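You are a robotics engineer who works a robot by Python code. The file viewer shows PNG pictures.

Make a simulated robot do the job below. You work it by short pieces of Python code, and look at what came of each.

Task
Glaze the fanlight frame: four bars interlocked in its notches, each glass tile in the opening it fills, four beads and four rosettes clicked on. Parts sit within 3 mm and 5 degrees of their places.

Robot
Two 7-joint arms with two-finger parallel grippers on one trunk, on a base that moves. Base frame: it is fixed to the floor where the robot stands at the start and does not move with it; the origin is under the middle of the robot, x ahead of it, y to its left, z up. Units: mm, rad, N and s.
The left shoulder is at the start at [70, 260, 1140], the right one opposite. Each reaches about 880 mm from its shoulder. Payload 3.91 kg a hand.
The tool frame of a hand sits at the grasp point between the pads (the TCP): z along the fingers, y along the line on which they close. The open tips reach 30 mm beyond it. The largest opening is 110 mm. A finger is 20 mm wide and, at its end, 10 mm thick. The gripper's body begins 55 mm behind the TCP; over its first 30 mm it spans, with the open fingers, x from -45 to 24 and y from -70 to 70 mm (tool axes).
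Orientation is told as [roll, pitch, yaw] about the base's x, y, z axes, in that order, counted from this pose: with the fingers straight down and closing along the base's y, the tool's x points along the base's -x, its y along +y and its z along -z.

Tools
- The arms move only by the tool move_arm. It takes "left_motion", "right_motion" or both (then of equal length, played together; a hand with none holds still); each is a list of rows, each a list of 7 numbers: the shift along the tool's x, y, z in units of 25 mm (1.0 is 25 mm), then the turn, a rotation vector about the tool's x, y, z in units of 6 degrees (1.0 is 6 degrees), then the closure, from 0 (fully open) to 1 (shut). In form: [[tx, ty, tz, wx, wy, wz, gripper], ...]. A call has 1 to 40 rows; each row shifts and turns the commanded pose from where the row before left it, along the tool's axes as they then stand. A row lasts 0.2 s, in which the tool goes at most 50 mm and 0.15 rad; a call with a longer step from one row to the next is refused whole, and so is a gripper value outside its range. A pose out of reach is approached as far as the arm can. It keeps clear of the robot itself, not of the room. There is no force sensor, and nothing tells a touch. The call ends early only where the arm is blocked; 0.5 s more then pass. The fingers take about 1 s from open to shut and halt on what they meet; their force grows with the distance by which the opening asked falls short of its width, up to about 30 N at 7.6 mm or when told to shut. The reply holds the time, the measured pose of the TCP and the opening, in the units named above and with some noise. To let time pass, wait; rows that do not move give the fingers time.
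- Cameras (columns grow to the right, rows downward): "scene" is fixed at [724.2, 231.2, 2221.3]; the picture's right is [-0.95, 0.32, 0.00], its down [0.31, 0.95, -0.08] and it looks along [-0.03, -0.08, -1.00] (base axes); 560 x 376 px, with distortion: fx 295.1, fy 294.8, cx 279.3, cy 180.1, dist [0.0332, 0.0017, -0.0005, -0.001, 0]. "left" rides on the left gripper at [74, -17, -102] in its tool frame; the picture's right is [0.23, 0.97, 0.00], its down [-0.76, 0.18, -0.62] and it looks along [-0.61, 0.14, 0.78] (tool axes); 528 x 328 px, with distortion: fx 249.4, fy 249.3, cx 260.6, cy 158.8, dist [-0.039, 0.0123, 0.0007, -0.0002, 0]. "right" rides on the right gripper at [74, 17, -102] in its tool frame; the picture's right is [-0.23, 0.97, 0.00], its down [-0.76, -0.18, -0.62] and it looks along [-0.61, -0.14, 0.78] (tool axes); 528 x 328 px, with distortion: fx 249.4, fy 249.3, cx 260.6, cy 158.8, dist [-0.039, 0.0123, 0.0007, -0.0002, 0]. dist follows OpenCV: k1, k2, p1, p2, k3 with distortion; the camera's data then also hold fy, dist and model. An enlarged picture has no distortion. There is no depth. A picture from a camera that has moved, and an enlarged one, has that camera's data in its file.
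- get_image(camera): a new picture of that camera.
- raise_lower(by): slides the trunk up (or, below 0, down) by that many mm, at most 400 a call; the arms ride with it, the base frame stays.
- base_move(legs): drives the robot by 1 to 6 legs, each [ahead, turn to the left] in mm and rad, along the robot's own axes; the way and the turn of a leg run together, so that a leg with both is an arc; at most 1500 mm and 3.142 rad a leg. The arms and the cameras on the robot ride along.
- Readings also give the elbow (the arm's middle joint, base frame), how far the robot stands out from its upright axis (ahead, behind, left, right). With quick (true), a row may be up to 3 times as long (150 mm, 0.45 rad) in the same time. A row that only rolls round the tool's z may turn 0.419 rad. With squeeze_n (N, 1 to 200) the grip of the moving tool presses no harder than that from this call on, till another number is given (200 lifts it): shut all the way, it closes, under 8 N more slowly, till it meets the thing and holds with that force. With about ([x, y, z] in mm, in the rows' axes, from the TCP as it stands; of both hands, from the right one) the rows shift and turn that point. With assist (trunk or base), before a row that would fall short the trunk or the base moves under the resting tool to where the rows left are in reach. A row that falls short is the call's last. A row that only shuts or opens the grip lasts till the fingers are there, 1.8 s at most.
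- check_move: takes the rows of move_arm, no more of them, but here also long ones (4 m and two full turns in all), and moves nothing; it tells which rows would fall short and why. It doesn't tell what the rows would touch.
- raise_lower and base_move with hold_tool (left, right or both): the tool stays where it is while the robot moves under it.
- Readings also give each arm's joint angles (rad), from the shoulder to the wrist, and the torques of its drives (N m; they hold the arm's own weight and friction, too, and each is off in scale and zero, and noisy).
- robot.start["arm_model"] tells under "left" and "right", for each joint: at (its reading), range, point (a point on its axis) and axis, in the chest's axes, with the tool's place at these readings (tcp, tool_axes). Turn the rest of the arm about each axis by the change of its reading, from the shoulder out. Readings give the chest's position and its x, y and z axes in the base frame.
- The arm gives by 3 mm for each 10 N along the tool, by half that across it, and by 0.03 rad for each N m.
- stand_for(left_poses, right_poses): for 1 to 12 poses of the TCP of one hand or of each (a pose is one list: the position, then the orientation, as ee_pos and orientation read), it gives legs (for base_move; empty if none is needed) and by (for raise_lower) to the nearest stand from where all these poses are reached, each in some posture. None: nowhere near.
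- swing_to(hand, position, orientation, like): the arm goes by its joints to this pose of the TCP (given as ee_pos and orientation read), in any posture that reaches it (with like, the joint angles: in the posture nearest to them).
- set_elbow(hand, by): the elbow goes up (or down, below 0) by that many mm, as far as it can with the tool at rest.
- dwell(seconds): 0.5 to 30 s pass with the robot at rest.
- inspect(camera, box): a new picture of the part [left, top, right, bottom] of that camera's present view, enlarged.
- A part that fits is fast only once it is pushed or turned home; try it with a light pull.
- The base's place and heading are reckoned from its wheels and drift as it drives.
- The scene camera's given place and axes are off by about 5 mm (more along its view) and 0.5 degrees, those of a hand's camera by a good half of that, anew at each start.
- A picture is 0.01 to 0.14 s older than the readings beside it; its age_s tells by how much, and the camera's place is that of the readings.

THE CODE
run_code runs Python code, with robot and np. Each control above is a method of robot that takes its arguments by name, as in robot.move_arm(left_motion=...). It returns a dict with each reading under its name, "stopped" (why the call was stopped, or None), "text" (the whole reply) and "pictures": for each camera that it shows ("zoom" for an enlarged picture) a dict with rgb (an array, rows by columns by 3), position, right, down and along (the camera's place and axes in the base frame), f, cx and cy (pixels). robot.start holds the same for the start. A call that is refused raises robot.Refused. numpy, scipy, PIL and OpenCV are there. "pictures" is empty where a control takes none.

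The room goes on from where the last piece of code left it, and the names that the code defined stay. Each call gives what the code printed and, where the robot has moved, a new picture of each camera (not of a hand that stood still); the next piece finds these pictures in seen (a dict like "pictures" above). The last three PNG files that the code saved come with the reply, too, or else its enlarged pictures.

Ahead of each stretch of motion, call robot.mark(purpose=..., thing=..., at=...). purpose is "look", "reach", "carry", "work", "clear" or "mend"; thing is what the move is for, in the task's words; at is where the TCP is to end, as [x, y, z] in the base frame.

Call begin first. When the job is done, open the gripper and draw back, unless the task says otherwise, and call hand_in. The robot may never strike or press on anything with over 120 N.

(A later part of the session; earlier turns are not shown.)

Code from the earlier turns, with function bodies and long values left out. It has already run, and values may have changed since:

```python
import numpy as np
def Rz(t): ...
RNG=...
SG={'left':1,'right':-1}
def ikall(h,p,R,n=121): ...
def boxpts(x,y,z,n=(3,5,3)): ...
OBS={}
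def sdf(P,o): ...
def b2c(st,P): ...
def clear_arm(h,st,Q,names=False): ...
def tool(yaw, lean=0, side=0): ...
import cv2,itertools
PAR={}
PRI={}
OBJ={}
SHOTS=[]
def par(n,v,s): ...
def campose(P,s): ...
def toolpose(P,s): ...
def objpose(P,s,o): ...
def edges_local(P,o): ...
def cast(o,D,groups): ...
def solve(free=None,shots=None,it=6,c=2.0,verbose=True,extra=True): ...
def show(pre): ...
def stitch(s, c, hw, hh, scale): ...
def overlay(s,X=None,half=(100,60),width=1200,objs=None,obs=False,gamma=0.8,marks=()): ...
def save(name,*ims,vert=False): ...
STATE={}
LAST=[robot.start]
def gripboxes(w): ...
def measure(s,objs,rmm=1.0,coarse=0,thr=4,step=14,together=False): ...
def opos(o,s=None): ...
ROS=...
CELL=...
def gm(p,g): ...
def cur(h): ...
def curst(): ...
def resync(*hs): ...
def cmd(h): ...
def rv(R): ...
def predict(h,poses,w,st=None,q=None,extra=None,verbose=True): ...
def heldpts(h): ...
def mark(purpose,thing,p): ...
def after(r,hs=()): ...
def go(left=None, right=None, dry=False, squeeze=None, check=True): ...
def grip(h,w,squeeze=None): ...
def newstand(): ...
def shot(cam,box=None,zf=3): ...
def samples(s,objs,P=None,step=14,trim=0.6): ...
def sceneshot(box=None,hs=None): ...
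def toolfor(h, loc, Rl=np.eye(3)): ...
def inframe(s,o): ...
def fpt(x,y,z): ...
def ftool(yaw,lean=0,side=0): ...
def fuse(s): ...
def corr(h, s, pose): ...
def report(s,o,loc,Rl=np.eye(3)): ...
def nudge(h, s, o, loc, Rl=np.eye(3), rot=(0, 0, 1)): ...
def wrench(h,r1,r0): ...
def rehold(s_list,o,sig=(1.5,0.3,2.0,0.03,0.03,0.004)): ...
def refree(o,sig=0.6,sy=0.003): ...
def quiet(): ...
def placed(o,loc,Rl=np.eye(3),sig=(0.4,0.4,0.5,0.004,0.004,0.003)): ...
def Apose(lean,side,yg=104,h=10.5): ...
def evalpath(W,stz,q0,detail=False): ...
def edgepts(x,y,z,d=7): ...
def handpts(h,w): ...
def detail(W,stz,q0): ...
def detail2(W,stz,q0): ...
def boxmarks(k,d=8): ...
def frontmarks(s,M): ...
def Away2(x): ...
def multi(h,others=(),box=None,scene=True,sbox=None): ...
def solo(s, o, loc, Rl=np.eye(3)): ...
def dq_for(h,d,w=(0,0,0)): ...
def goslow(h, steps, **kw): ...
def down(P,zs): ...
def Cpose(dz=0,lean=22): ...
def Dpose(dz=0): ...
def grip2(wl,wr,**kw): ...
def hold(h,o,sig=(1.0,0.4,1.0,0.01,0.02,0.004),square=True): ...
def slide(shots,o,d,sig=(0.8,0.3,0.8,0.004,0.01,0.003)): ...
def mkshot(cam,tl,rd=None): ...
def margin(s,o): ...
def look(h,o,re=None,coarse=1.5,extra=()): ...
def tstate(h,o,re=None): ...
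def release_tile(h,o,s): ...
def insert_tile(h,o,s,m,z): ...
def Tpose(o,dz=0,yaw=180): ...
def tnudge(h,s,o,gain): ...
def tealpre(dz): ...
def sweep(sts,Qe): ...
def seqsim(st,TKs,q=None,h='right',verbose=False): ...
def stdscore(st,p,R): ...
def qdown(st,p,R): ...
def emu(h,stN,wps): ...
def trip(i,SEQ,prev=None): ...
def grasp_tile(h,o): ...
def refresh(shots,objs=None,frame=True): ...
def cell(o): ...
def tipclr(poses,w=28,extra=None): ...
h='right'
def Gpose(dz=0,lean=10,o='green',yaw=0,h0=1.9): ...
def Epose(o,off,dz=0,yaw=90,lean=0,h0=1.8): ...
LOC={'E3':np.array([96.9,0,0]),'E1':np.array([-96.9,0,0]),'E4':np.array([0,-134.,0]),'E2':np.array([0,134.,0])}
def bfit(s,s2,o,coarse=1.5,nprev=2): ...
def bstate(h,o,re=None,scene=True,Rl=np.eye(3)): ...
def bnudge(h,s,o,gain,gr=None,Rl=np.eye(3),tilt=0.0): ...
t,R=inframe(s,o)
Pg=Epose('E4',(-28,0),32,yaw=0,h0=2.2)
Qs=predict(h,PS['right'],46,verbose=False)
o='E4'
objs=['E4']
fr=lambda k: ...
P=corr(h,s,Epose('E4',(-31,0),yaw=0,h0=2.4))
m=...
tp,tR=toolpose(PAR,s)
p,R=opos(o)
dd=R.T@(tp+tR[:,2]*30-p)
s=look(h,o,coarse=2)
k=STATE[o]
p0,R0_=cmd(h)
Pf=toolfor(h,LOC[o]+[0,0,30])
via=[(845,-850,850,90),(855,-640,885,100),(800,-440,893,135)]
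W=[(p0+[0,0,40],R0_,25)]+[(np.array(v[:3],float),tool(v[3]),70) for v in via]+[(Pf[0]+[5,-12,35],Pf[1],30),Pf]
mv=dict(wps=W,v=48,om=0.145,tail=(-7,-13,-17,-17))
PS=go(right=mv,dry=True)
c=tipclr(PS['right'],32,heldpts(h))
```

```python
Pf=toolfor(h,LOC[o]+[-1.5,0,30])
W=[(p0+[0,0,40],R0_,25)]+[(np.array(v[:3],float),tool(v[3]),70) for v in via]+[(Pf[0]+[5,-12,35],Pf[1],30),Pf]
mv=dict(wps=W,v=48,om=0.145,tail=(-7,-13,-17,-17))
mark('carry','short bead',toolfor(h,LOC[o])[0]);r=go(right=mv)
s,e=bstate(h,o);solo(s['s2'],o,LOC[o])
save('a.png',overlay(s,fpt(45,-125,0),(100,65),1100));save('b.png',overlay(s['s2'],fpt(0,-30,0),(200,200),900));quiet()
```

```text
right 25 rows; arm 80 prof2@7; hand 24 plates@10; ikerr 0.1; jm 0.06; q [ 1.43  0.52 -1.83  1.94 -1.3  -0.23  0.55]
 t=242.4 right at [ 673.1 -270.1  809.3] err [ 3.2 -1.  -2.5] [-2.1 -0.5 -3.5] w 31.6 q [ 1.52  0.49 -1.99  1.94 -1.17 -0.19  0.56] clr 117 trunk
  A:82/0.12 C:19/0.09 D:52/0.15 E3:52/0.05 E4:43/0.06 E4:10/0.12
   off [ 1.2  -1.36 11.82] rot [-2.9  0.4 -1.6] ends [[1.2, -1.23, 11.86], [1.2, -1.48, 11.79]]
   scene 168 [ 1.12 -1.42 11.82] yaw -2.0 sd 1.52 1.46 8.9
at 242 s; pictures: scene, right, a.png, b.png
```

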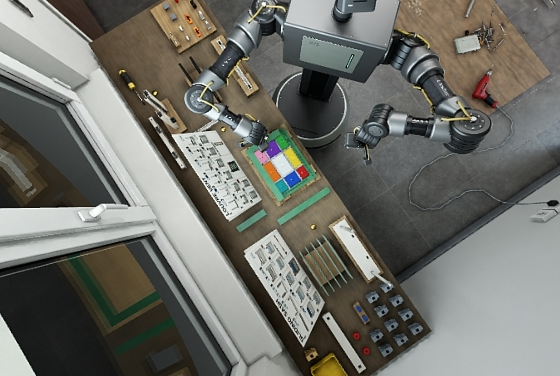

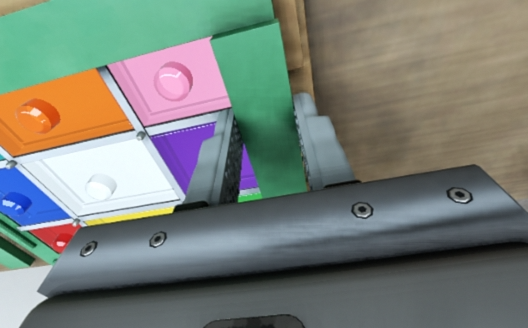

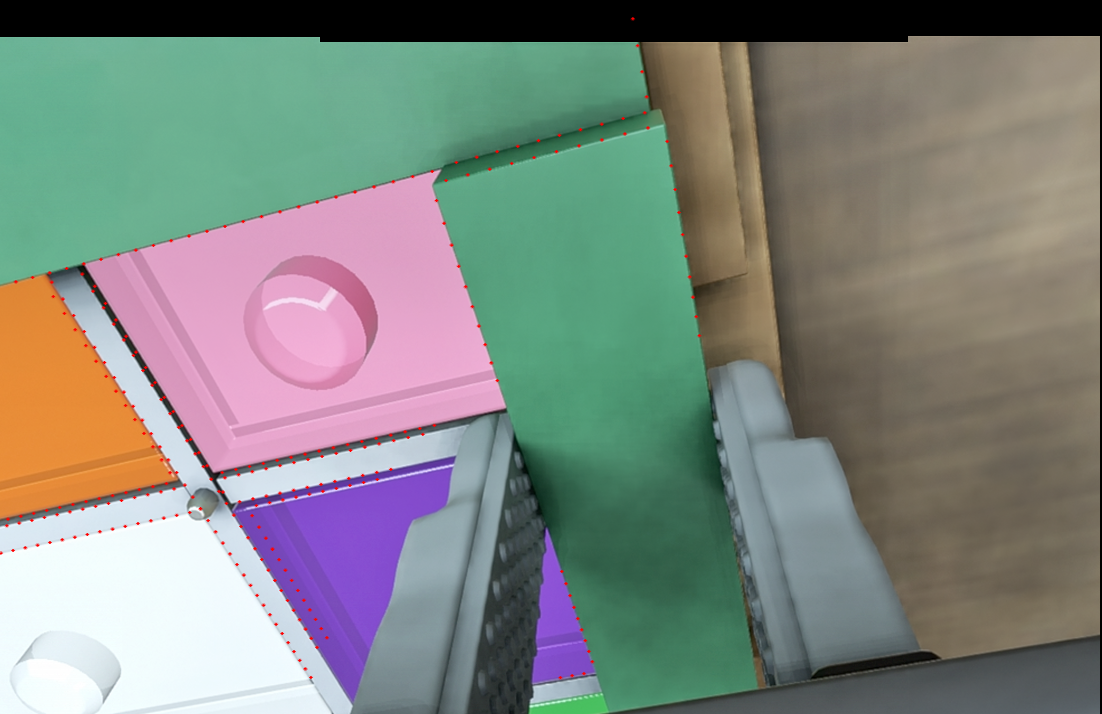

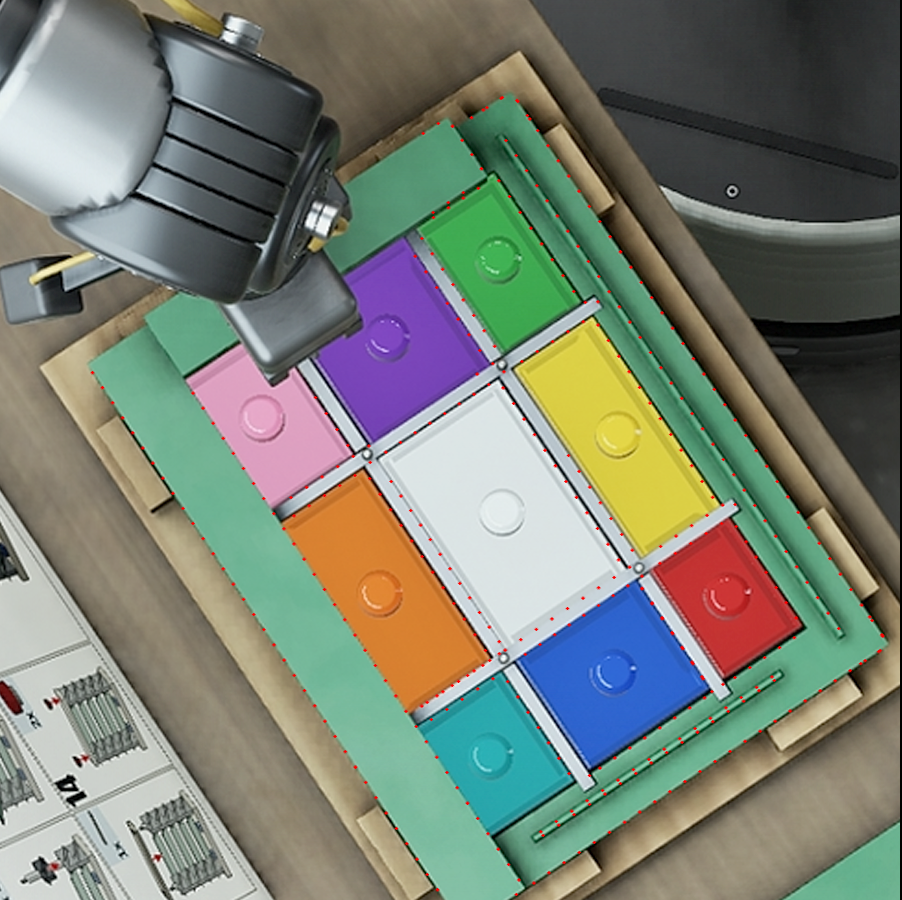

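```python
r0=LAST[0]
t,R=inframe(s,o);P=nudge(h,s,o,np.r_[t[0]-1.5,t[1]+1.0,0],rot=(0,0,0.6))
r=goslow(h,down(P,[12.0,11.8,9.5,7.0]));print(wrench(h,r,r0));s,e=bstate(h,o,(0.15,0.1,0.2,0.004,0.01,0.001));quiet()
```

```text
t=243.6 right at [ 670.8 -267.5  805.6] err [ 2.4  0.5 -1.4] [-2.1 -0.5 -4.4] w 31.6 q [ 1.51  0.48 -1.99  1.92 -1.16 -0.2   0.56] clr 116 trunk
(array([ 1.4,  4. , -2.5]), array([-1.04,  0.15, -0.12]))
  A:82/0.13 C:17/0.05 D:50/0.15 E3:57/0.06 E4:43/0.03 E4:10/0.08
   off [-0.13  0.66  6.8 ] rot [-1.5 -2.9 -1.9] ends [[-0.12, 0.81, 6.57], [-0.13, 0.52, 7.03]]
at 244 s; pictures: scene, right
```

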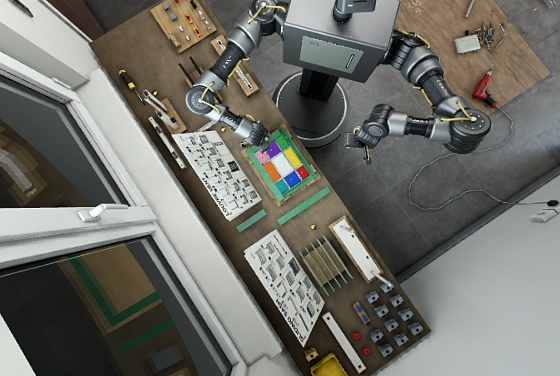

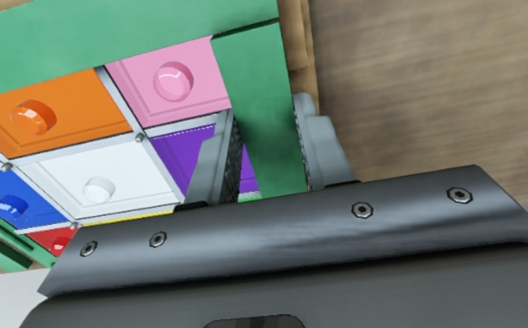

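```python
P=bnudge(h,s,o,0.5,tilt=0.0);r=goslow(h,down(P,[5.8,4.5,3.3,2.4]));print(wrench(h,r,r0));s,e=bstate(h,o,(0.15,0.1,0.3,0.004,0.015,0.001));quiet()
```

```text
t=244.7 right at [ 671.4 -268.6  802.7] err [ 3.  -0.3  0.1] [-2.1 -2.5 -6.4] w 31.6 q [ 1.5   0.48 -1.99  1.92 -1.16 -0.21  0.56] clr 116 trunk
(array([ 3.9,  4.8, -1.5]), array([-0.95,  0.01, -0.04]))
  A:82/0.10 C:15/0.06 D:52/0.18 E3:55/0.07 E4:33/0.02 E4:10/0.02
   off [-0.3  -0.26  2.71] rot [-2.3 -2.9 -2.5] ends [[-0.3, -0.06, 2.48], [-0.31, -0.47, 2.94]]
at 245 s; pictures: scene, right
```

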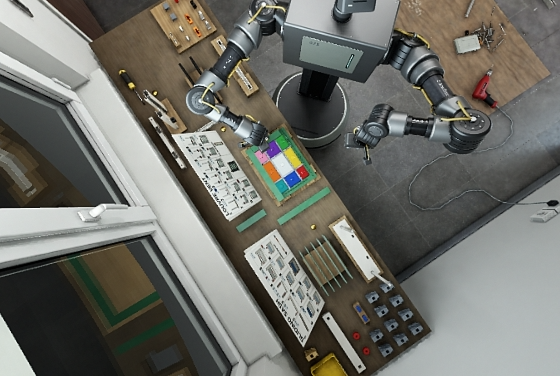

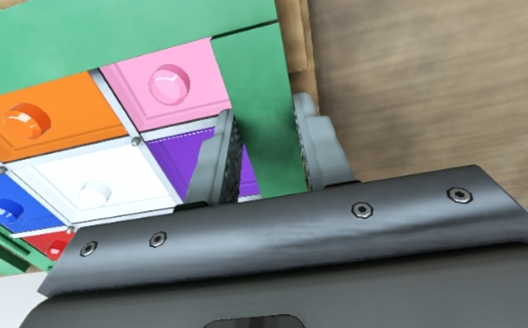

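```python
mark('work','short bead',toolfor(h,LOC[o])[0])
P=bnudge(h,s,o,0.5,tilt=0.0);r=goslow(h,down(P,[1.0,-1,-3.2,-5.2,-6]));print(wrench(h,r,r0));s,e=bstate(h,o,(0.15,0.1,0.5,0.004,0.015,0.002));z1=inframe(s,o)[0][2]
if z1<1.6:
    r=goslow(h,down(P,[-2.5,1,3,3.8]));print(wrench(h,r,r0));s,e=bstate(h,o,(0.15,0.1,0.5,0.004,0.015,0.002))
save('a.png',overlay(s,fpt(45,-125,0),(100,65),1100));quiet()
```

```text
t=246.0 right at [ 672.2 -268.6  799.8] err [ 3.5 -0.4  5.9] [-2.1 -2.5 -6.6] w 31.6 q [ 1.49  0.48 -1.99  1.91 -1.16 -0.21  0.55] clr 116 trunk
(array([ 6.4,  5.4, 14.8]), array([-2.03,  0.25,  0.03]))
  A:81/0.12 C:13/0.03 D:52/0.16 E3:54/0.05 E4:33/0.02 E4:9/0.09
   off [ 0.19 -0.22  0.53] rot [-1.7 -1.8 -1.9] ends [[0.19, -0.07, 0.38], [0.18, -0.37, 0.68]]
 t=246.9 right at [ 672.1 -268.6  799.8] err [ 3.4 -0.5 -3.9] [-3.1 -3.4 -5.6] w 31.6 q [ 1.5   0.48 -1.99  1.92 -1.16 -0.21  0.56] clr 116 trunk
(array([ 4. ,  5.9, -9.7]), array([-1.31,  0.17, -0.09]))
  A:83/0.09 C:13/0.05 D:52/0.20 E3:54/0.05 E4:33/0.02 E4:9/0.05
   off [ 0.16 -0.2   0.63] rot [-2.3 -2.7 -2.3] ends [[0.16, -0.01, 0.41], [0.16, -0.38, 0.85]]
at 247 s; pictures: scene, a.png
```

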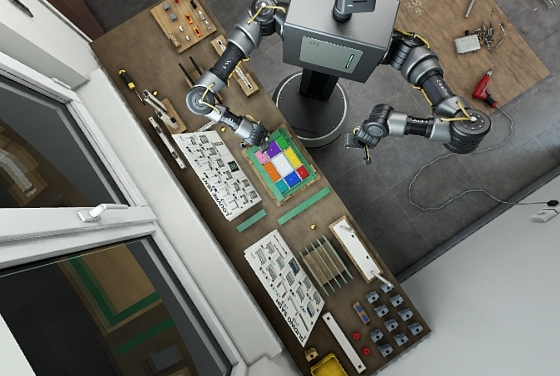

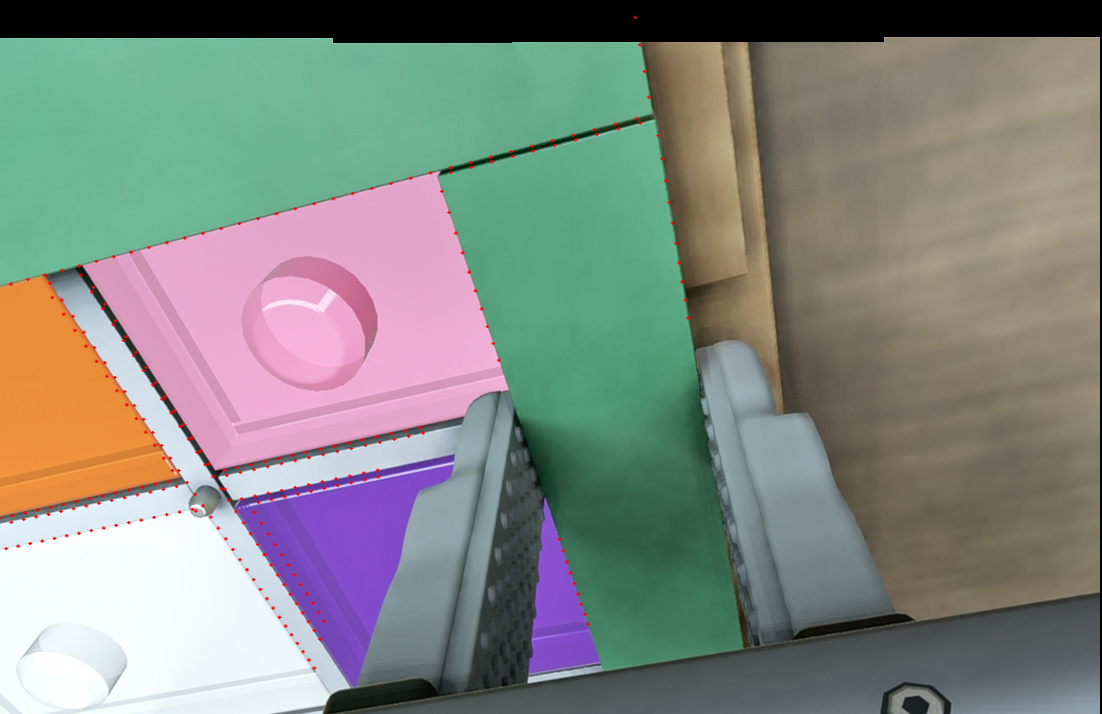

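```python
ids={x['id']:x for x in SHOTS};ims=[]
for i in (132,139,147,149):
    ims.append(overlay(ids[i],ROS['R3']+[0,0,-3],(24,24),520,objs=[],gamma=0.6,marks=[np.array([[ROS['R3'][0],ROS['R3'][1],z] for z in (741.4,746.4,751.4,756.4)])]))
save('a.png',np.vstack([np.hstack(ims[:2]),np.hstack(ims[2:])]));quiet()
print(ids[132]['tiles'][0]['f'],len(ids[132]['tiles']))
```

```text
716.4 12
at 247 s; pictures: a.png
```

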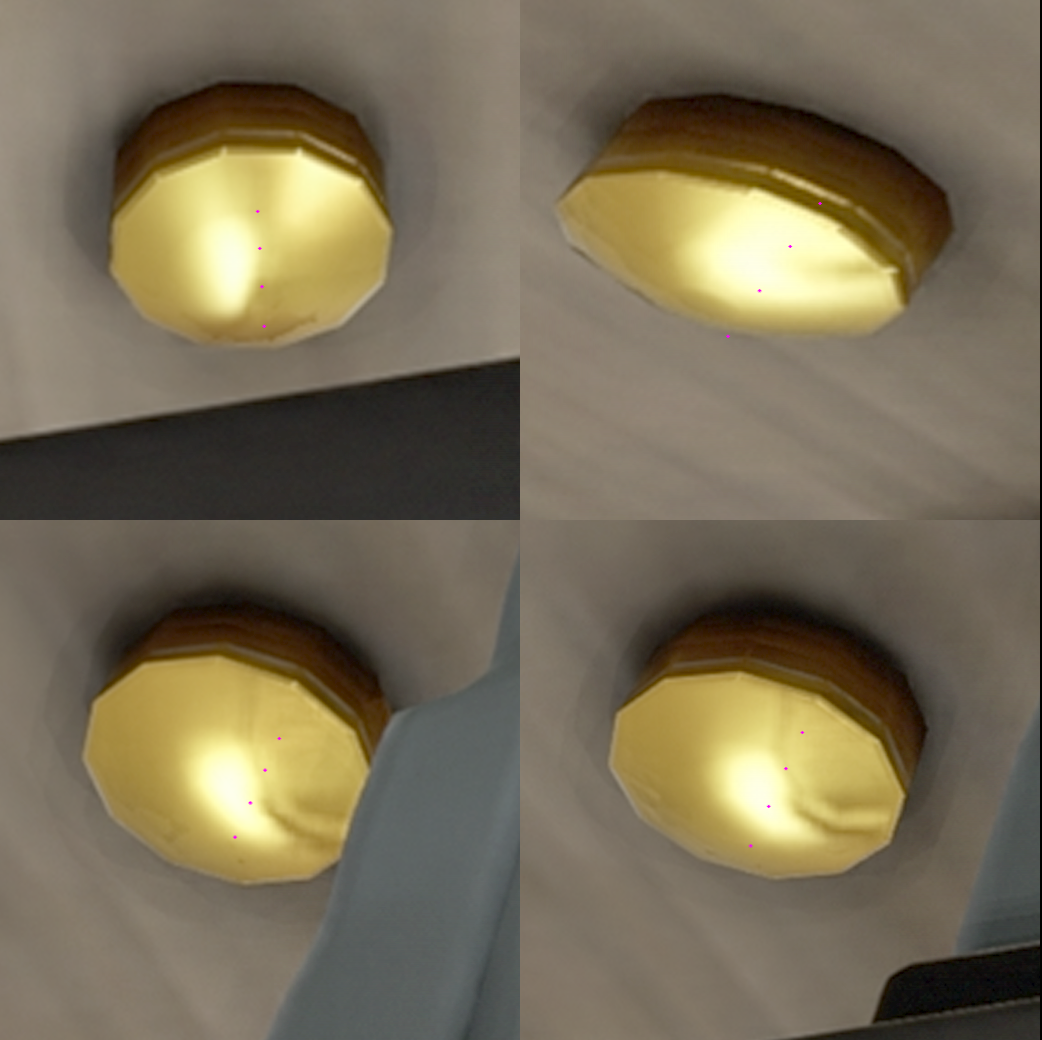

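```python
src='''
def isR(o): return o in('R1','R2','R3','R4')
if '_edges0' not in globals(): _edges0=edges_local
def edges_local(P,o):
    if not isR(o): return _edges0(P,o)
    a=np.radians(np.arange(13)*30+15);V=np.c_[np.cos(a),np.sin(a),0*a]*P['r_R'];T=V+[0,0,P['r_H']]
    return np.vstack([np.stack([T[:-1],T[1:]],1),np.stack([V[:-1],V[1:]],1),np.stack([V[:-1],T[:-1]],1)])
if '_samples1' not in globals(): _samples1=samples
def samples(s,objs,P=None,step=14,trim=0.6):
    P=P or PAR;names,S=_samples1(s,[o for o in objs if not isR(o)],P,step,trim);t,R=campose(P,s);f=s['tiles'][0]['f'];out=[S]
    for o in objs:
        if not isR(o) or o not in s['state']: continue
        ot,oR=objpose(P,s,o);El=edges_local(P,o);cl=(t-ot)@oR;a=np.radians(np.arange(12)*30+30);fc=(cl[0]*np.cos(a)+cl[1]*np.sin(a)-P['r_R']*0.966)/np.linalg.norm(cl)
        use=np.r_[np.ones(12,bool),fc>0.12,(fc>0)!=np.roll(fc>0,1)];C=(El@oR.T+ot-t)@R;rows=[]
        for i in np.where(use)[0]:
            c=C[i]
            if c[:,2].min()<20: continue
            uv=c[:,:2]/c[:,2:]*f;px=np.linalg.norm(uv[1]-uv[0])
            if px<5: continue
            n=int(np.clip(round(px/step),1,3));tt=0.1+0.8*(np.arange(n)+.5)/n;X=c[0]+tt[:,None]*(c[1]-c[0]);tg=(uv[1]-uv[0])/px
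            rows.append(np.c_[np.full(n,names.index(o)),np.full(n,i),X[:,:2]/X[:,2:],X[:,2],np.tile(tg,(n,1)),np.full(n,0.8*px/n)])
        if not rows: continue
        X=np.vstack(rows);X=X[(abs(X[:,2])<1.15)&(abs(X[:,3])<0.8)]
        groups=[(*objpose(P,s,k),np.array(OBJ[k](P),float)) for k in names if k!=o and k!='F']+[(k[0],k[1],np.array([[-k[2][0]-1,k[2][0]+1,-k[2][1]-2,k[2][1]+2,-k[2][2]-2,k[2][2]+2]])) for kk,k in OBS.items() if kk in('LV','SS','plates','slats')]
        if s['cam']!='scene': groups.append((*toolpose(P,s),gripboxes(s['w'])))
        D=np.c_[X[:,2:4],np.ones(len(X))]@R.T;d,g,n=cast(t,D,groups);ok=d>X[:,4]+0.5
        if s['cam']=='scene' and 'occ' in s:
            Dn=D/np.linalg.norm(D,axis=1)[:,None]
            for c,r in s['occ']: ok&=np.linalg.norm(np.cross(Dn,c-t),axis=1)>r
            ok&=cast(t,Dn,s['occb'])[1]<0
        out.append(X[ok])
    return names,np.vstack(out)
def rsearch(s,o,rng=4.,yaws=np.radians(np.arange(-15,15,2.5)),step=0.3):
    # coarse search of a free rosette's place and turn in one picture
    n=s['state'][o][1];p0=[PAR[n+k] for k in 'aly'];t,R=campose(PAR,s);ot,oR=objpose(PAR,s,o);C=(ot+[0,0,7]-t)@R;c=C[:2]/C[2];sc=C[2]*8;hw=260
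    im=cv2.GaussianBlur(np.sqrt(stitch(s,c,hw,hw,sc).astype(np.float32)),(0,0),2.0);gx=cv2.Sobel(im,cv2.CV_32F,1,0);gy=cv2.Sobel(im,cv2.CV_32F,0,1);best=(-1,)
    g=np.arange(-rng,rng+.01,step);GA,GL=[x.ravel() for x in np.meshgrid(g,g)]
    for y in yaws:
        PAR[n+'y']=p0[2]+y;S=samples(s,[o],step=6)[1]
        if not len(S): continue
        X=np.c_[S[:,2:4]*S[:,4:5],S[:,4]][None]+(np.c_[GA,GL,0*GA]@R)[:,None];U=((X[...,0]/X[...,2]-c[0])*sc+hw).astype(np.float32);V=((X[...,1]/X[...,2]-c[1])*sc+hw).astype(np.float32)
        G=cv2.remap(gx,U,V,cv2.INTER_LINEAR)*(-S[:,6])[None,:,None]+cv2.remap(gy,U,V,cv2.INTER_LINEAR)*S[:,5][None,:,None];v=np.sqrt(np.linalg.norm(G,axis=2)).mean(1);k=v.argmax()
        if v[k]>best[0]: best=(v[k],GA[k],GL[k],y)
    for k,a,b in zip('aly',p0,best[1:]): PAR[n+k]=a+b;PRI[n+k]=(a+b,PRI[n+k][1])
    return np.round(best,2)
'''
open('lib10.py','w').write(src);exec(src)
par('r_R',13.4,1.0);par('r_H',10,1.5)
for k,v in ROS.items():
    OBJ[k]=lambda P:[[-13.6,13.6,-13.6,13.6,0,P['r_H']+0.3]]
    par(k+'.a',v[0],3);par(k+'.l',v[1],3);par(k+'.y',0,0.2);par(k+'.z',0.5,0.8);STATE[k]=('free',k+'.')
sh=[ids[i] for i in (132,139,147,149)]
for x in sh: x['state']=dict(x['state']);x['state']['R3']=STATE['R3']
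print(rsearch(sh[0],'R3'))
for c in (1.5,0,0):
    print([measure(x,['R3'],0.8,c) for x in sh]);solve(free=lambda k:k.startswith(('R3.','r_')+tuple('sh%d_'%x['id'] for x in sh)),shots=sh,verbose=False,extra=False)
show(('R3.','r_'))
ims=[overlay(x,opos('R3')[0]+[0,0,6],(22,22),520,objs=['R3'],gamma=0.6) for x in sh];save('a.png',np.vstack([np.hstack(ims[:2]),np.hstack(ims[2:])]));quiet()
```

```text
[ 2.41  0.8  -3.7  -0.09]
['R3:17/0.21[-0.1, -0.1]', 'R3:18/1.46[0.7, -1.3]', 'R3:16/0.84[1.3, 0.1]', 'R3:22/0.65[0.9, -0.3]']
['R3:16/0.11', 'R3:24/0.17', 'R3:14/0.06', 'R3:28/0.06']
['R3:16/0.05', 'R3:24/0.05', 'R3:13/0.06', 'R3:27/0.05']
r_R=12.99(0.04) r_H=9.25(0.12) R3.a=964.54(0.11) R3.l=-796.35(0.16) R3.y=-0.1674(0.0244) R3.z=-0.51(0.17)
at 247 s; pictures: a.png
```

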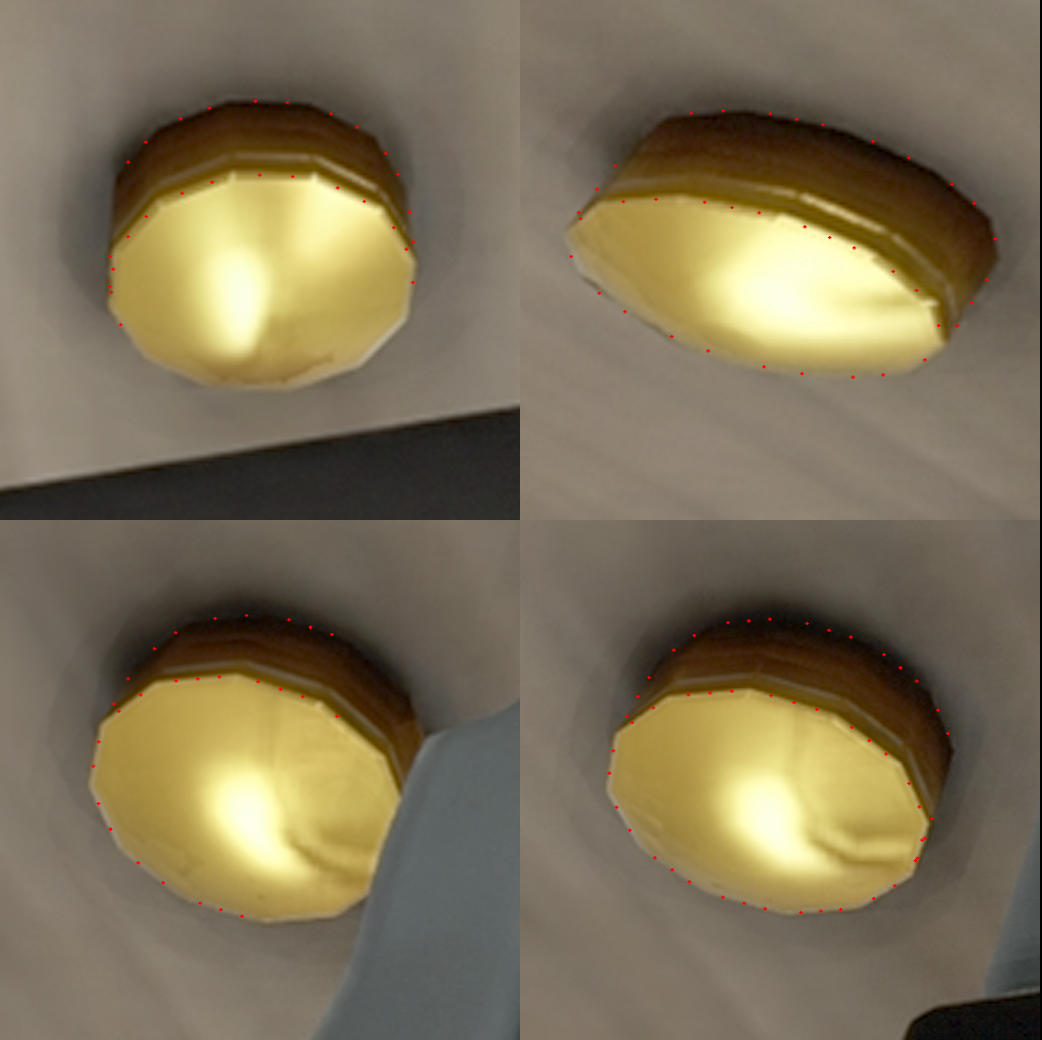

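```python
def fullclr(p,R,w,h='left'):
    g=SG[h];P=np.vstack([boxpts((-25,25),(-61,61),(-122,-54),(5,9,6)),boxpts((-48,-24),(-19,19),(-108,-56),(3,3,4)),boxpts((24,102),(-17*g-21,-17*g+21),(-130,-88),(6,4,3))]+[boxpts((-11,11),(k*w/2,k*(w/2+18)),(-55,12),(2,2,6)) for k in (1,-1)]+[boxpts((-10,10),(k*w/2,k*(w/2+11)),(12,30),(2,2,2)) for k in (1,-1)])@R.T+p
    d={k:sdf(P,o).min() for k,o in OBS.items() if k not in('table','LVb','SSb')};W6=p-R[:,2]*190
    for k,o in OBS.items():
        if k!='table': d['w'+k]=min(sdf(W6[None],o)[0]-62,sdf((p-R[:,2]*140)[None],o)[0]-42)
    k=min(d,key=d.get);return round(float(d[k]),1),k
for ln in (-20,-25,-30,-35,-40):
    print(ln,[(off,fullclr(*Epose('E2',(-off,0),0,180,ln,h0=1.5+10*np.sin(np.radians(-ln))),44)) for off in (30,36,42,48)])
def Rpose(o,yaw,lean=0,dz=0,h0=1.5):
    p,R=opos(o);Q=tool(yaw,lean);return np.r_[p[:2],PAR['zt']+h0+10*abs(np.sin(np.radians(lean)))+dz]-Q[:,2]*30,Q
for yw in (270,285,300,315):
    print(yw,[(ln,fullclr(*Rpose('R4',yw,ln),36)) for ln in (0,6,10,15,20)])
for yw in (90,110,135): print('R3',yw,fullclr(*Rpose('R3',yw),36,'right'))
for yw in (90,120,150,180,210,270): print('R2',yw,fullclr(*Rpose('R2',yw),36,'right'))
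for yw in (90,120,150,180,210,270,0): print('R1',yw,fullclr(*Rpose('R1',yw),36))
z1=robot.inspect(camera='scene',box=[290,300,335,345]);save('a.png',np.asarray(z1['pictures']['zoom']['rgb']))
s2=sceneshot((285,300,335,350));save('b.png',overlay(s2,opos('R4')[0],(70,70),700,objs=['R4'],marks=[np.array([[a,536,745+(a-841)*1.73] for a in range(841,994,10)])]));quiet()
```

```text
-20 [(30, (0.1, 'LV')), (36, (-1.5, 'LV')), (42, (0.2, 'LV')), (48, (0.8, 'LV'))]
-25 [(30, (-1.0, 'LV')), (36, (-1.2, 'LV')), (42, (2.2, 'LV')), (48, (7.4, 'LV'))]
-30 [(30, (-2.0, 'LV')), (36, (3.2, 'LV')), (42, (8.4, 'LV')), (48, (13.6, 'LV'))]
-35 [(30, (3.7, 'LV')), (36, (8.9, 'LV')), (42, (14.1, 'LV')), (48, (18.0, 'LV'))]
-40 [(30, (8.8, 'LV')), (36, (14.0, 'LV')), (42, (18.0, 'LV')), (48, (18.1, 'LV'))]
270 [(0, (-10.5, 'wSS')), (6, (12.3, 'wSS')), (10, (27.4, 'wSS')), (15, (38.7, 'SS')), (20, (46.4, 'SS'))]
285 [(0, (-10.5, 'wSS')), (6, (12.2, 'wSS')), (10, (25.7, 'SS')), (15, (32.8, 'SS')), (20, (40.2, 'SS'))]
300 [(0, (-10.5, 'wSS')), (6, (9.0, 'SS')), (10, (14.2, 'SS')), (15, (19.7, 'SS')), (20, (25.2, 'SS'))]
315 [(0, (-10.5, 'wSS')), (6, (0.4, 'SS')), (10, (5.7, 'SS')), (15, (11.1, 'SS')), (20, (14.9, 'SS'))]
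R3 90 (16.5, 'wprof2')
R3 110 (16.5, 'wprof2')
R3 135 (16.5, 'wprof2')
R2 90 (0.7, 'plates')
R2 120 (5.5, 'LV')
R2 150 (12.1, 'LV')
R2 180 (0.1, 'LV')
R2 210 (0.3, 'LV')
R2 270 (6.5, 'LV')
R1 90 (9.7, 'slats')
R1 120 (6.7, 'slats')
R1 150 (6.7, 'slats')
R1 180 (6.7, 'slats')
R1 210 (6.7, 'slats')
R1 270 (28.1, 'slats')
R1 0 (6.7, 'slats')
at 247 s; pictures: a.png, b.png
```

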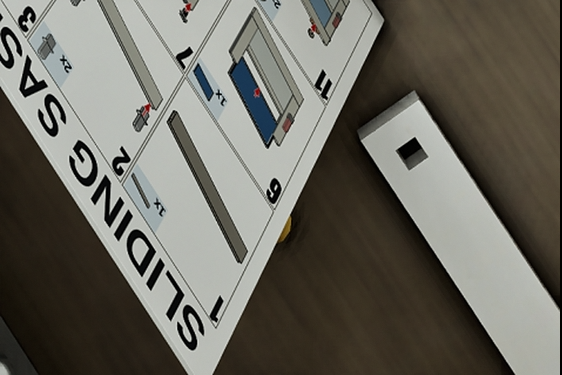

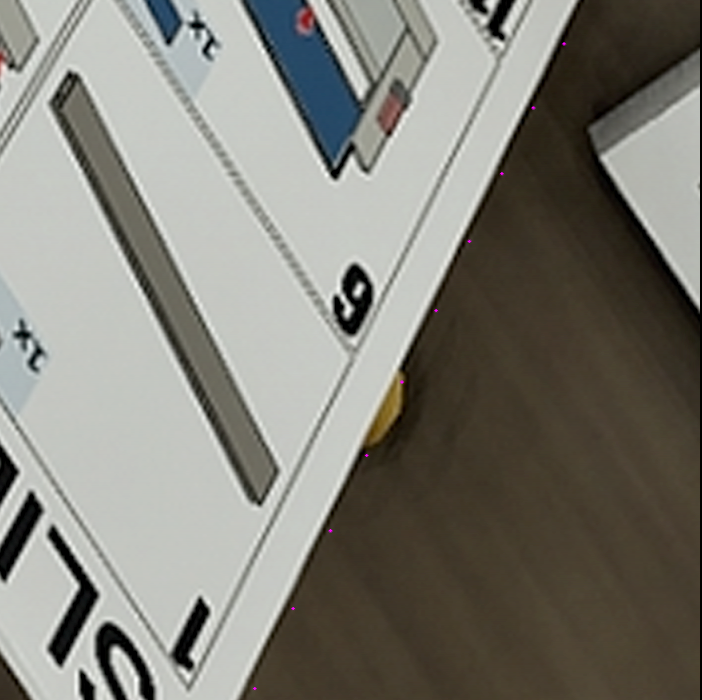

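```python
for yw in (150,165,180,200): print('R2',yw,[(ln,fullclr(*Rpose('R2',yw,ln),36,'right')) for ln in (0,-6,-12,-18)])
def upscore(h,st,p,R):
    Q=ikall(h,b2c(st,np.array(p,float)),Rz(-st[2])@R,41)
    if len(Q)==0: return -99,None
    Q=Q[(Q[:,2]<-0.9)&(Q[:,4]<0)]
    if len(Q)==0: return -98,None
    m=np.minimum(Q-RNG[:,0],RNG[:,1]-Q);m[:,3]=np.minimum(m[:,3],(Q[:,3]-0.25));sc=np.minimum(clear_arm(h,st,Q),m.min(1)*200);i=sc.argmax();return sc[i],Q[i]
def Ppose(x,y,yaw,lean=0,dz=0): Q=ftool(yaw,lean);return fpt(x,y,2+dz)-Q[:,2]*30,Q
TK={'E1g':('left',[Epose('E1',(0,-19),0,y) for y in (90,270)]),'E1p':('left',[Ppose(-97,-19,y) for y in (90,270)]),'E1pu':('left',[Ppose(-97,-19,y,dz=45) for y in (90,270)]),
 'E2g':('left',[Epose('E2',(-40,0),0,180,-35,h0=7)]),'E2p':('left',[Ppose(-40,134,180,-35,5)]),'E2pu':('left',[Ppose(-40,134,180,-35,45)]),
 'R1':('left',[Rpose('R1',270)]),'R1u':('left',[Rpose('R1',270,0,60)]),'R4':('left',[Rpose('R4',275,10)]),'R4u':('left',[Rpose('R4',275,10,120)]),
 'pL1':('left',[Ppose(-40,61,y) for y in (180,270)]),'pL2':('left',[Ppose(32,61,y,10) for y in (180,270)]),
 'R2':('right',[Rpose('R2',165,-12)]),'pR1':('right',[Ppose(-40,-49,y) for y in (90,180)]),'pR2':('right',[Ppose(32,-49,y,-12) for y in (165,)])}
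def legd(a,l): return np.hypot(max(524-a,0),max(l+115,-143-l,0))
res=[]
for a in (200,230,260,290):
  for l in (40,80,120,160,200):
    if legd(a,l)<322: continue
    for hd in (-35,-25,-15,-5,5):
      for z in (1130,1170,1210):
        st=[a,l,np.radians(hd),z];sc={}
        for k,(hh,ps) in TK.items():
            sc[k]=max(upscore(hh,st,*P)[0] for P in ps)
            if sc[k]<0: break
        else: res.append((round(min(sc.values())),a,l,hd,z,round(legd(a,l)),sorted((round(v),k) for k,v in sc.items())[:3]))
for x in sorted(res,reverse=True)[:25]: print(x)
```

```text
R2 150 [(0, (12.1, 'LV')), (-6, (11.9, 'LV')), (-12, (12.2, 'LV')), (-18, (12.9, 'LV'))]
R2 165 [(0, (4.0, 'LV')), (-6, (17.9, 'LV')), (-12, (18.2, 'LV')), (-18, (18.8, 'LV'))]
R2 180 [(0, (0.1, 'LV')), (-6, (16.8, 'LV')), (-12, (25.3, 'LV')), (-18, (25.8, 'LV'))]
R2 200 [(0, (-1.6, 'LV')), (-6, (10.2, 'LV')), (-12, (16.7, 'LV')), (-18, (17.3, 'LV'))]
at 247 s; pictures: none, as the robot has not moved
```

```python
TK['R2']=('right',[Rpose('R2',180,-12)]);TK['pR2']=('right',[Ppose(32,-49,180,-12)])
for st in ([280,110,-30,1170],[280,110,-15,1170],[260,120,-15,1210],[300,160,-20,1170],[300,160,-20,1250],[230,100,-10,1170]):
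    s_=[st[0],st[1],np.radians(st[2]),st[3]];print(st,round(legd(*st[:2])),{k:[int(upscore(hh,s_,*P)[0]) for P in ps] for k,(hh,ps) in TK.items()})
```

```text
[280, 110, -30, 1170] 332 {'E1g': [55, 55], 'E1p': [11, 11], 'E1pu': [12, 12], 'E2g': [47], 'E2p': [-99], 'E2pu': [-99], 'R1': [18], 'R1u': [-99], 'R4': [30], 'R4u': [15], 'pL1': [43, 43], 'pL2': [68, 74], 'R2': [71], 'pR1': [74, 74], 'pR2': [75]}
[280, 110, -15, 1170] 332 {'E1g': [73, 69], 'E1p': [-99, -99], 'E1pu': [-99, -99], 'E2g': [45], 'E2p': [-99], 'E2pu': [-99], 'R1': [59], 'R1u': [35], 'R4': [21], 'R4u': [47], 'pL1': [11, 11], 'pL2': [24, 39], 'R2': [71], 'pR1': [62, 62], 'pR2': [82]}
[260, 120, -15, 1210] 353 {'E1g': [72, 50], 'E1p': [-99, -99], 'E1pu': [-99, -99], 'E2g': [49], 'E2p': [-99], 'E2pu': [-99], 'R1': [66], 'R1u': [65], 'R4': [17], 'R4u': [51], 'pL1': [8, 8], 'pL2': [16, 35], 'R2': [71], 'pR1': [78, 78], 'pR2': [88]}
[300, 160, -20, 1170] 355 {'E1g': [64, 64], 'E1p': [-99, -99], 'E1pu': [-99, -99], 'E2g': [38], 'E2p': [-99], 'E2pu': [-99], 'R1': [50], 'R1u': [26], 'R4': [35], 'R4u': [45], 'pL1': [4, 4], 'pL2': [20, 32], 'R2': [71], 'pR1': [70, 70], 'pR2': [88]}
[300, 160, -20, 1250] 355 {'E1g': [63, 61], 'E1p': [-99, -99], 'E1pu': [-99, -99], 'E2g': [46], 'E2p': [-99], 'E2pu': [-99], 'R1': [66], 'R1u': [59], 'R4': [40], 'R4u': [51], 'pL1': [-2, -2], 'pL2': [10, 26], 'R2': [71], 'pR1': [85, 85], 'pR2': [103]}
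[230, 100, -10, 1170] 364 {'E1g': [70, 35], 'E1p': [-99, -99], 'E1pu': [-99, -99], 'E2g': [45], 'E2p': [-99], 'E2pu': [-99], 'R1': [66], 'R1u': [77], 'R4': [-99], 'R4u': [-98], 'pL1': [9, 9], 'pL2': [10, 32], 'R2': [71], 'pR1': [74, 74], 'pR2': [88]}
at 247 s; pictures: none, as the robot has not moved
```

```python
def T2(hh):
  return {'E1g':(hh,[Epose('E1',(0,31),0,y) for y in (90,270)]),'E1gu':(hh,[Epose('E1',(0,31),50,y) for y in (90,270)]),'E1p':(hh,[Ppose(-97,31,y) for y in (90,270)]),'E1p-':(hh,[Ppose(-97,-19,y) for y in (90,270)]),'E1pu':(hh,[Ppose(-97,31,y,dz=45) for y in (90,270)]),
 'E2g':(hh,[Epose('E2',(-40,0),0,180,-35,h0=7)]),'E2gu':(hh,[Epose('E2',(-60,0),50,180,-35,h0=7)]),'E2p':(hh,[Ppose(-40,134,180,-35,5)]),'E2pu':(hh,[Ppose(-40,134,180,-35,45)]),
 'R1':(hh,[Rpose('R1',270),Rpose('R1',250,-20),Rpose('R1',250,-30)]),'R2':(hh,[Rpose('R2',180,-12),Rpose('R2',180,-12,60),Rpose('R2',150,0),Rpose('R2',150,0,60)]),'R3':(hh,[Rpose('R3',110,4),Rpose('R3',110,4,80)]),'p1':(hh,[Ppose(-40,-49,y) for y in (180,270)]),'p2':(hh,[Ppose(32,-49,180,-12)])}
c=curst();print(c)
for hh,st in [('left',[c[0],c[1],40.5,1212]),('right',[c[0],c[1],40.5,1212]),('right',[c[0],c[1],40.5,1120]),('right',[c[0],c[1],62,1212]),('right',[c[0],c[1],62,1160]),('right',[c[0],c[1],72,1212]),('right',[225,-375,62,1212]),('right',[215,-350,62,1212])]:
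    s_=[st[0],st[1],np.radians(st[2]),st[3]];print(hh,np.round(st),round(legd(*st[:2])),{k:[int(upscore(hh,s_,*P)[0]) for P in ps] for k,(hh,ps) in T2(hh).items()})
```

```text
[np.float64(202.21608276641294), np.float64(-406.7463772080506), np.float64(0.7097024082998047), np.float64(1201.4263947836685)]
left [ 202. -407.   40. 1212.] 416 {'E1g': [25, 25], 'E1gu': [38, 38], 'E1p': [47, 47], 'E1p-': [34, 34], 'E1pu': [48, 48], 'E2g': [-99], 'E2gu': [-99], 'E2p': [106], 'E2pu': [108], 'R1': [-99, -99, 23], 'R2': [-99, -99, -99, -99], 'R3': [-99, -99], 'p1': [12, 12], 'p2': [8]}
right [ 202. -407.   40. 1212.] 416 {'E1g': [-99, -99], 'E1gu': [-99, -99], 'E1p': [42, 42], 'E1p-': [54, 54], 'E1pu': [44, 44], 'E2g': [-99], 'E2gu': [-99], 'E2p': [-11], 'E2pu': [-9], 'R1': [-99, -99, -99], 'R2': [71, 67, 72, 74], 'R3': [22, 46], 'p1': [74, 74], 'p2': [70]}
right [ 202. -407.   40. 1120.] 416 {'E1g': [-99, -99], 'E1gu': [-99, -99], 'E1p': [44, 44], 'E1p-': [55, 55], 'E1pu': [44, 44], 'E2g': [-98], 'E2gu': [23], 'E2p': [-99], 'E2pu': [-99], 'R1': [-99, -99, -99], 'R2': [59, 44, 66, 56], 'R3': [28, 15], 'p1': [74, 74], 'p2': [69]}
right [ 202. -407.   62. 1212.] 416 {'E1g': [46, 46], 'E1gu': [55, 55], 'E1p': [74, 83], 'E1p-': [58, 75], 'E1pu': [59, 80], 'E2g': [76], 'E2gu': [59], 'E2p': [29], 'E2pu': [30], 'R1': [-99, -98, 55], 'R2': [62, 33, -98, 62], 'R3': [23, 52], 'p1': [74, 74], 'p2': [59]}
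right [ 202. -407.   62. 1160.] 416 {'E1g': [55, 55], 'E1gu': [60, 60], 'E1p': [59, 80], 'E1p-': [38, 60], 'E1pu': [47, 81], 'E2g': [59], 'E2gu': [45], 'E2p': [30], 'E2pu': [29], 'R1': [-99, 26, 67], 'R2': [37, 12, 65, 44], 'R3': [27, 52], 'p1': [54, 54], 'p2': [58]}
right [ 202. -407.   72. 1212.] 416 {'E1g': [88, 75], 'E1gu': [80, 80], 'E1p': [55, 75], 'E1p-': [35, 52], 'E1pu': [38, 64], 'E2g': [74], 'E2gu': [54], 'E2p': [28], 'E2pu': [28], 'R1': [-99, 85, 104], 'R2': [58, 31, 72, 58], 'R3': [25, 36], 'p1': [47, 47], 'p2': [57]}
right [ 225 -375   62 1212] 378 {'E1g': [63, 63], 'E1gu': [69, 69], 'E1p': [50, 77], 'E1p-': [29, 58], 'E1pu': [33, 72], 'E2g': [61], 'E2gu': [49], 'E2p': [25], 'E2pu': [26], 'R1': [-99, 51, 72], 'R2': [49, 20, 72, 47], 'R3': [23, 49], 'p1': [51, 51], 'p2': [56]}
right [ 215 -350   62 1212] 372 {'E1g': [74, 74], 'E1gu': [78, 78], 'E1p': [46, 74], 'E1p-': [25, 45], 'E1pu': [29, 56], 'E2g': [63], 'E2gu': [49], 'E2p': [27], 'E2pu': [30], 'R1': [-99, 68, 86], 'R2': [55, 28, 72, 55], 'R3': [25, 51], 'p1': [40, 40], 'p2': [51]}
at 247 s; pictures: none, as the robot has not moved
```

```python
s=[x for x in SHOTS if x['cam']=='right'][-1];t,R=inframe(s,'E4');mark('clear','short bead',cur(h)[0]+[0,0,60]);r=grip(h,42);placed('E4',[t[0],t[1],0.55],np.eye(3),sig=(0.4,0.4,0.5,0.004,0.004,0.003))
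p0,R0_=cmd(h);r=go(right=dict(wps=[(p0+[0,0,22],R0_,10),(p0+[5,12,62],R0_)],v=35))
s=shot(h);refresh([s,sceneshot()]);d=dict(state=STATE)
for k in ['E3','E4']+list('ABCD'):
    t,R=inframe(d,k);print(k,np.round(t,2),np.round(rv(R)*1e3,1))
print(opos('F')[0],np.degrees(PAR[STATE['F'][1]+'y']))
c=curst();sts=[[c[0],c[1],c[2]+x,c[3]] for x in np.linspace(0,0.48,7)]
print(sweep(sts,{hh:np.array(LAST[0][hh+'_joint angles']) for hh in ('left','right')}))
save('a.png',overlay(s,None,width=1200));quiet()
```

```text
t=247.9 right at [ 669.1 -270.1  802.3] err [ 0.5 -1.9 -1.4] [-0.1  2.6  4.3] w 42.4 q [ 1.5   0.49 -1.99  1.92 -1.16 -0.21  0.55] clr 117 trunk
 right 4 rows; arm 116 trunk@3; hand 118 LV@0; ikerr 0.0; jm 0.23; q [ 1.63  0.48 -1.93  1.98 -1.24 -0.08  0.62]
 t=249.1 right at [ 673.5 -257.2  864.4] err [-0.1 -1.  -1.2] [-0.1  2.6  4.3] w 42.4 q [ 1.63  0.48 -1.95  1.98 -1.23 -0.08  0.61] clr 116 trunk
['F:116/0.12 A:101/0.06 B:45/0.05 C:51/0.08 D:22/0.05 E3:75/0.06 E4:51/0.15 red:22/0.06 blue:37/0.15 teal:28/0.05 yellow:10/0.07 white:29/0.11 orange:35/0.08 green:9/0.02 purple:22/0.25 pink:28/0.17', 'F:114/0.12 A:11/0.10 B:23/0.23 C:17/0.06 D:13/0.10 E3:53/0.33 E4:10/0.08 red:9/0.24 blue:11/0.21 teal:8/0.72 yellow:13/0.22 white:15/0.31 orange:12/0.85 green:6/0.21 purple:4/0.17 pink:6/0.56']
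E3 [96.85  0.04  0.75] [-0.7 -0.  -1.8]
E4 [   0.31 -134.05    0.76] [-0.2  0.4  4.7]
A [ 32.19  -0.16 -15.45] [-0.3  5.5 -1.3]
B [-39.48  -0.43 -15.1 ] [-1.4  1.9 -0.6]
C [  0.41  60.79 -15.63] [ 7.7  1.6 -0.3]
D [  0.19 -48.51 -15.54] [ 0.7 -0.7  0.5]
[ 641.13 -134.81  768.97] -0.48750686607211285
left (117, 'trunk') (np.float64(279.6), 'post2')
right (116, 'trunk') (np.float64(137.5), 'LV')
None
at 249 s; pictures: scene, right, a.png
```

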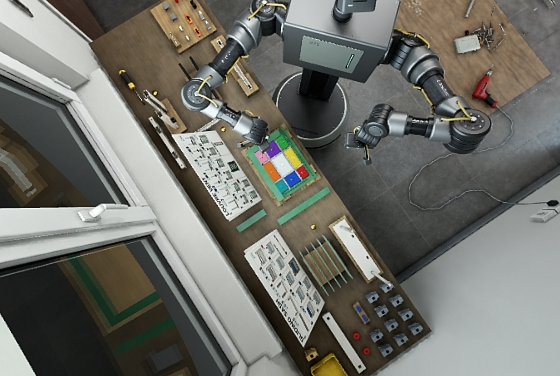

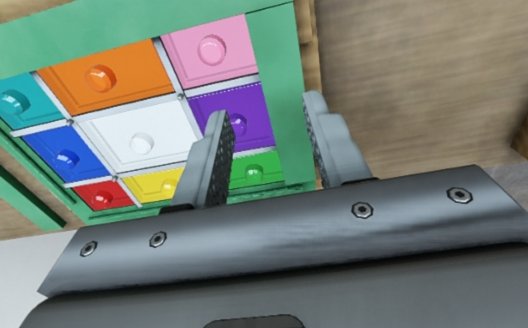

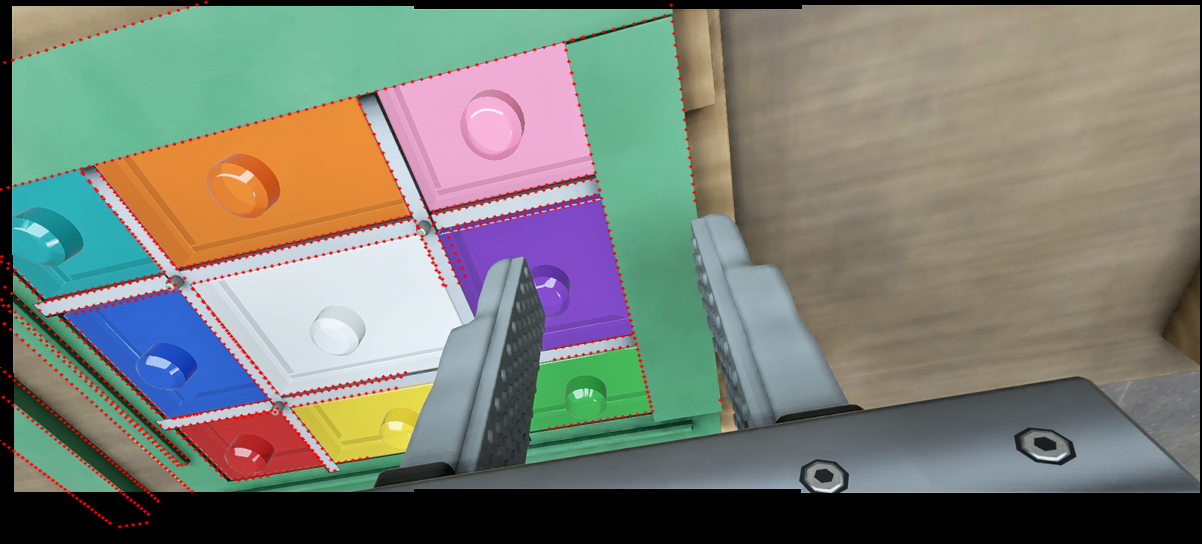

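```python
for k in CELL: placed(k,cell(k)+[0,0,-9.5],np.eye(3),sig=(0.6,0.6,0.4,0.005,0.005,0.01))
mark('reach','long bead',Epose('E1',(0,19),0,90)[0])
r=robot.base_move(legs=[[0,0.48]]);after(r);print(r['text'][:300]);newstand();resync();print(curst(),cur('right')[0])
s=shot('right');objs=['F','A','B','C','D','E3','E4','E1']
print(measure(s,objs,1.2,10,together=True))
save('a.png',overlay(s,None,width=1200));quiet()
```

```text
time: 251.3
left_ee_pos: [153.9, 77.5, 1039.2]
left_orientation: [0.006, 0.0, -1.483]
left_width: 27.9
left_joint angles: [2.114, 0.531, -1.895, 2.342, -1.215, 0.304, 0.408]
left_joint torques: [16.72, -2.88, 4.65, -2.12, -0.02, 0.14, 0.01]
left_elbow: [-76.8, 69.9, 1369.5]
right_ee_pos: [546.7, 98.
[np.float64(202.30255653305673), np.float64(-407.63915351878785), np.float64(1.1886934779469727), np.float64(1201.1)] [551.59 -56.96 864.4 ]
F:318/0.98[0.8, -0.8] B:50/1.17 C:35/0.43 D:54/0.19 E4:25/1.02 E1:57/1.25
at 251 s; pictures: scene, right, left, a.png
```

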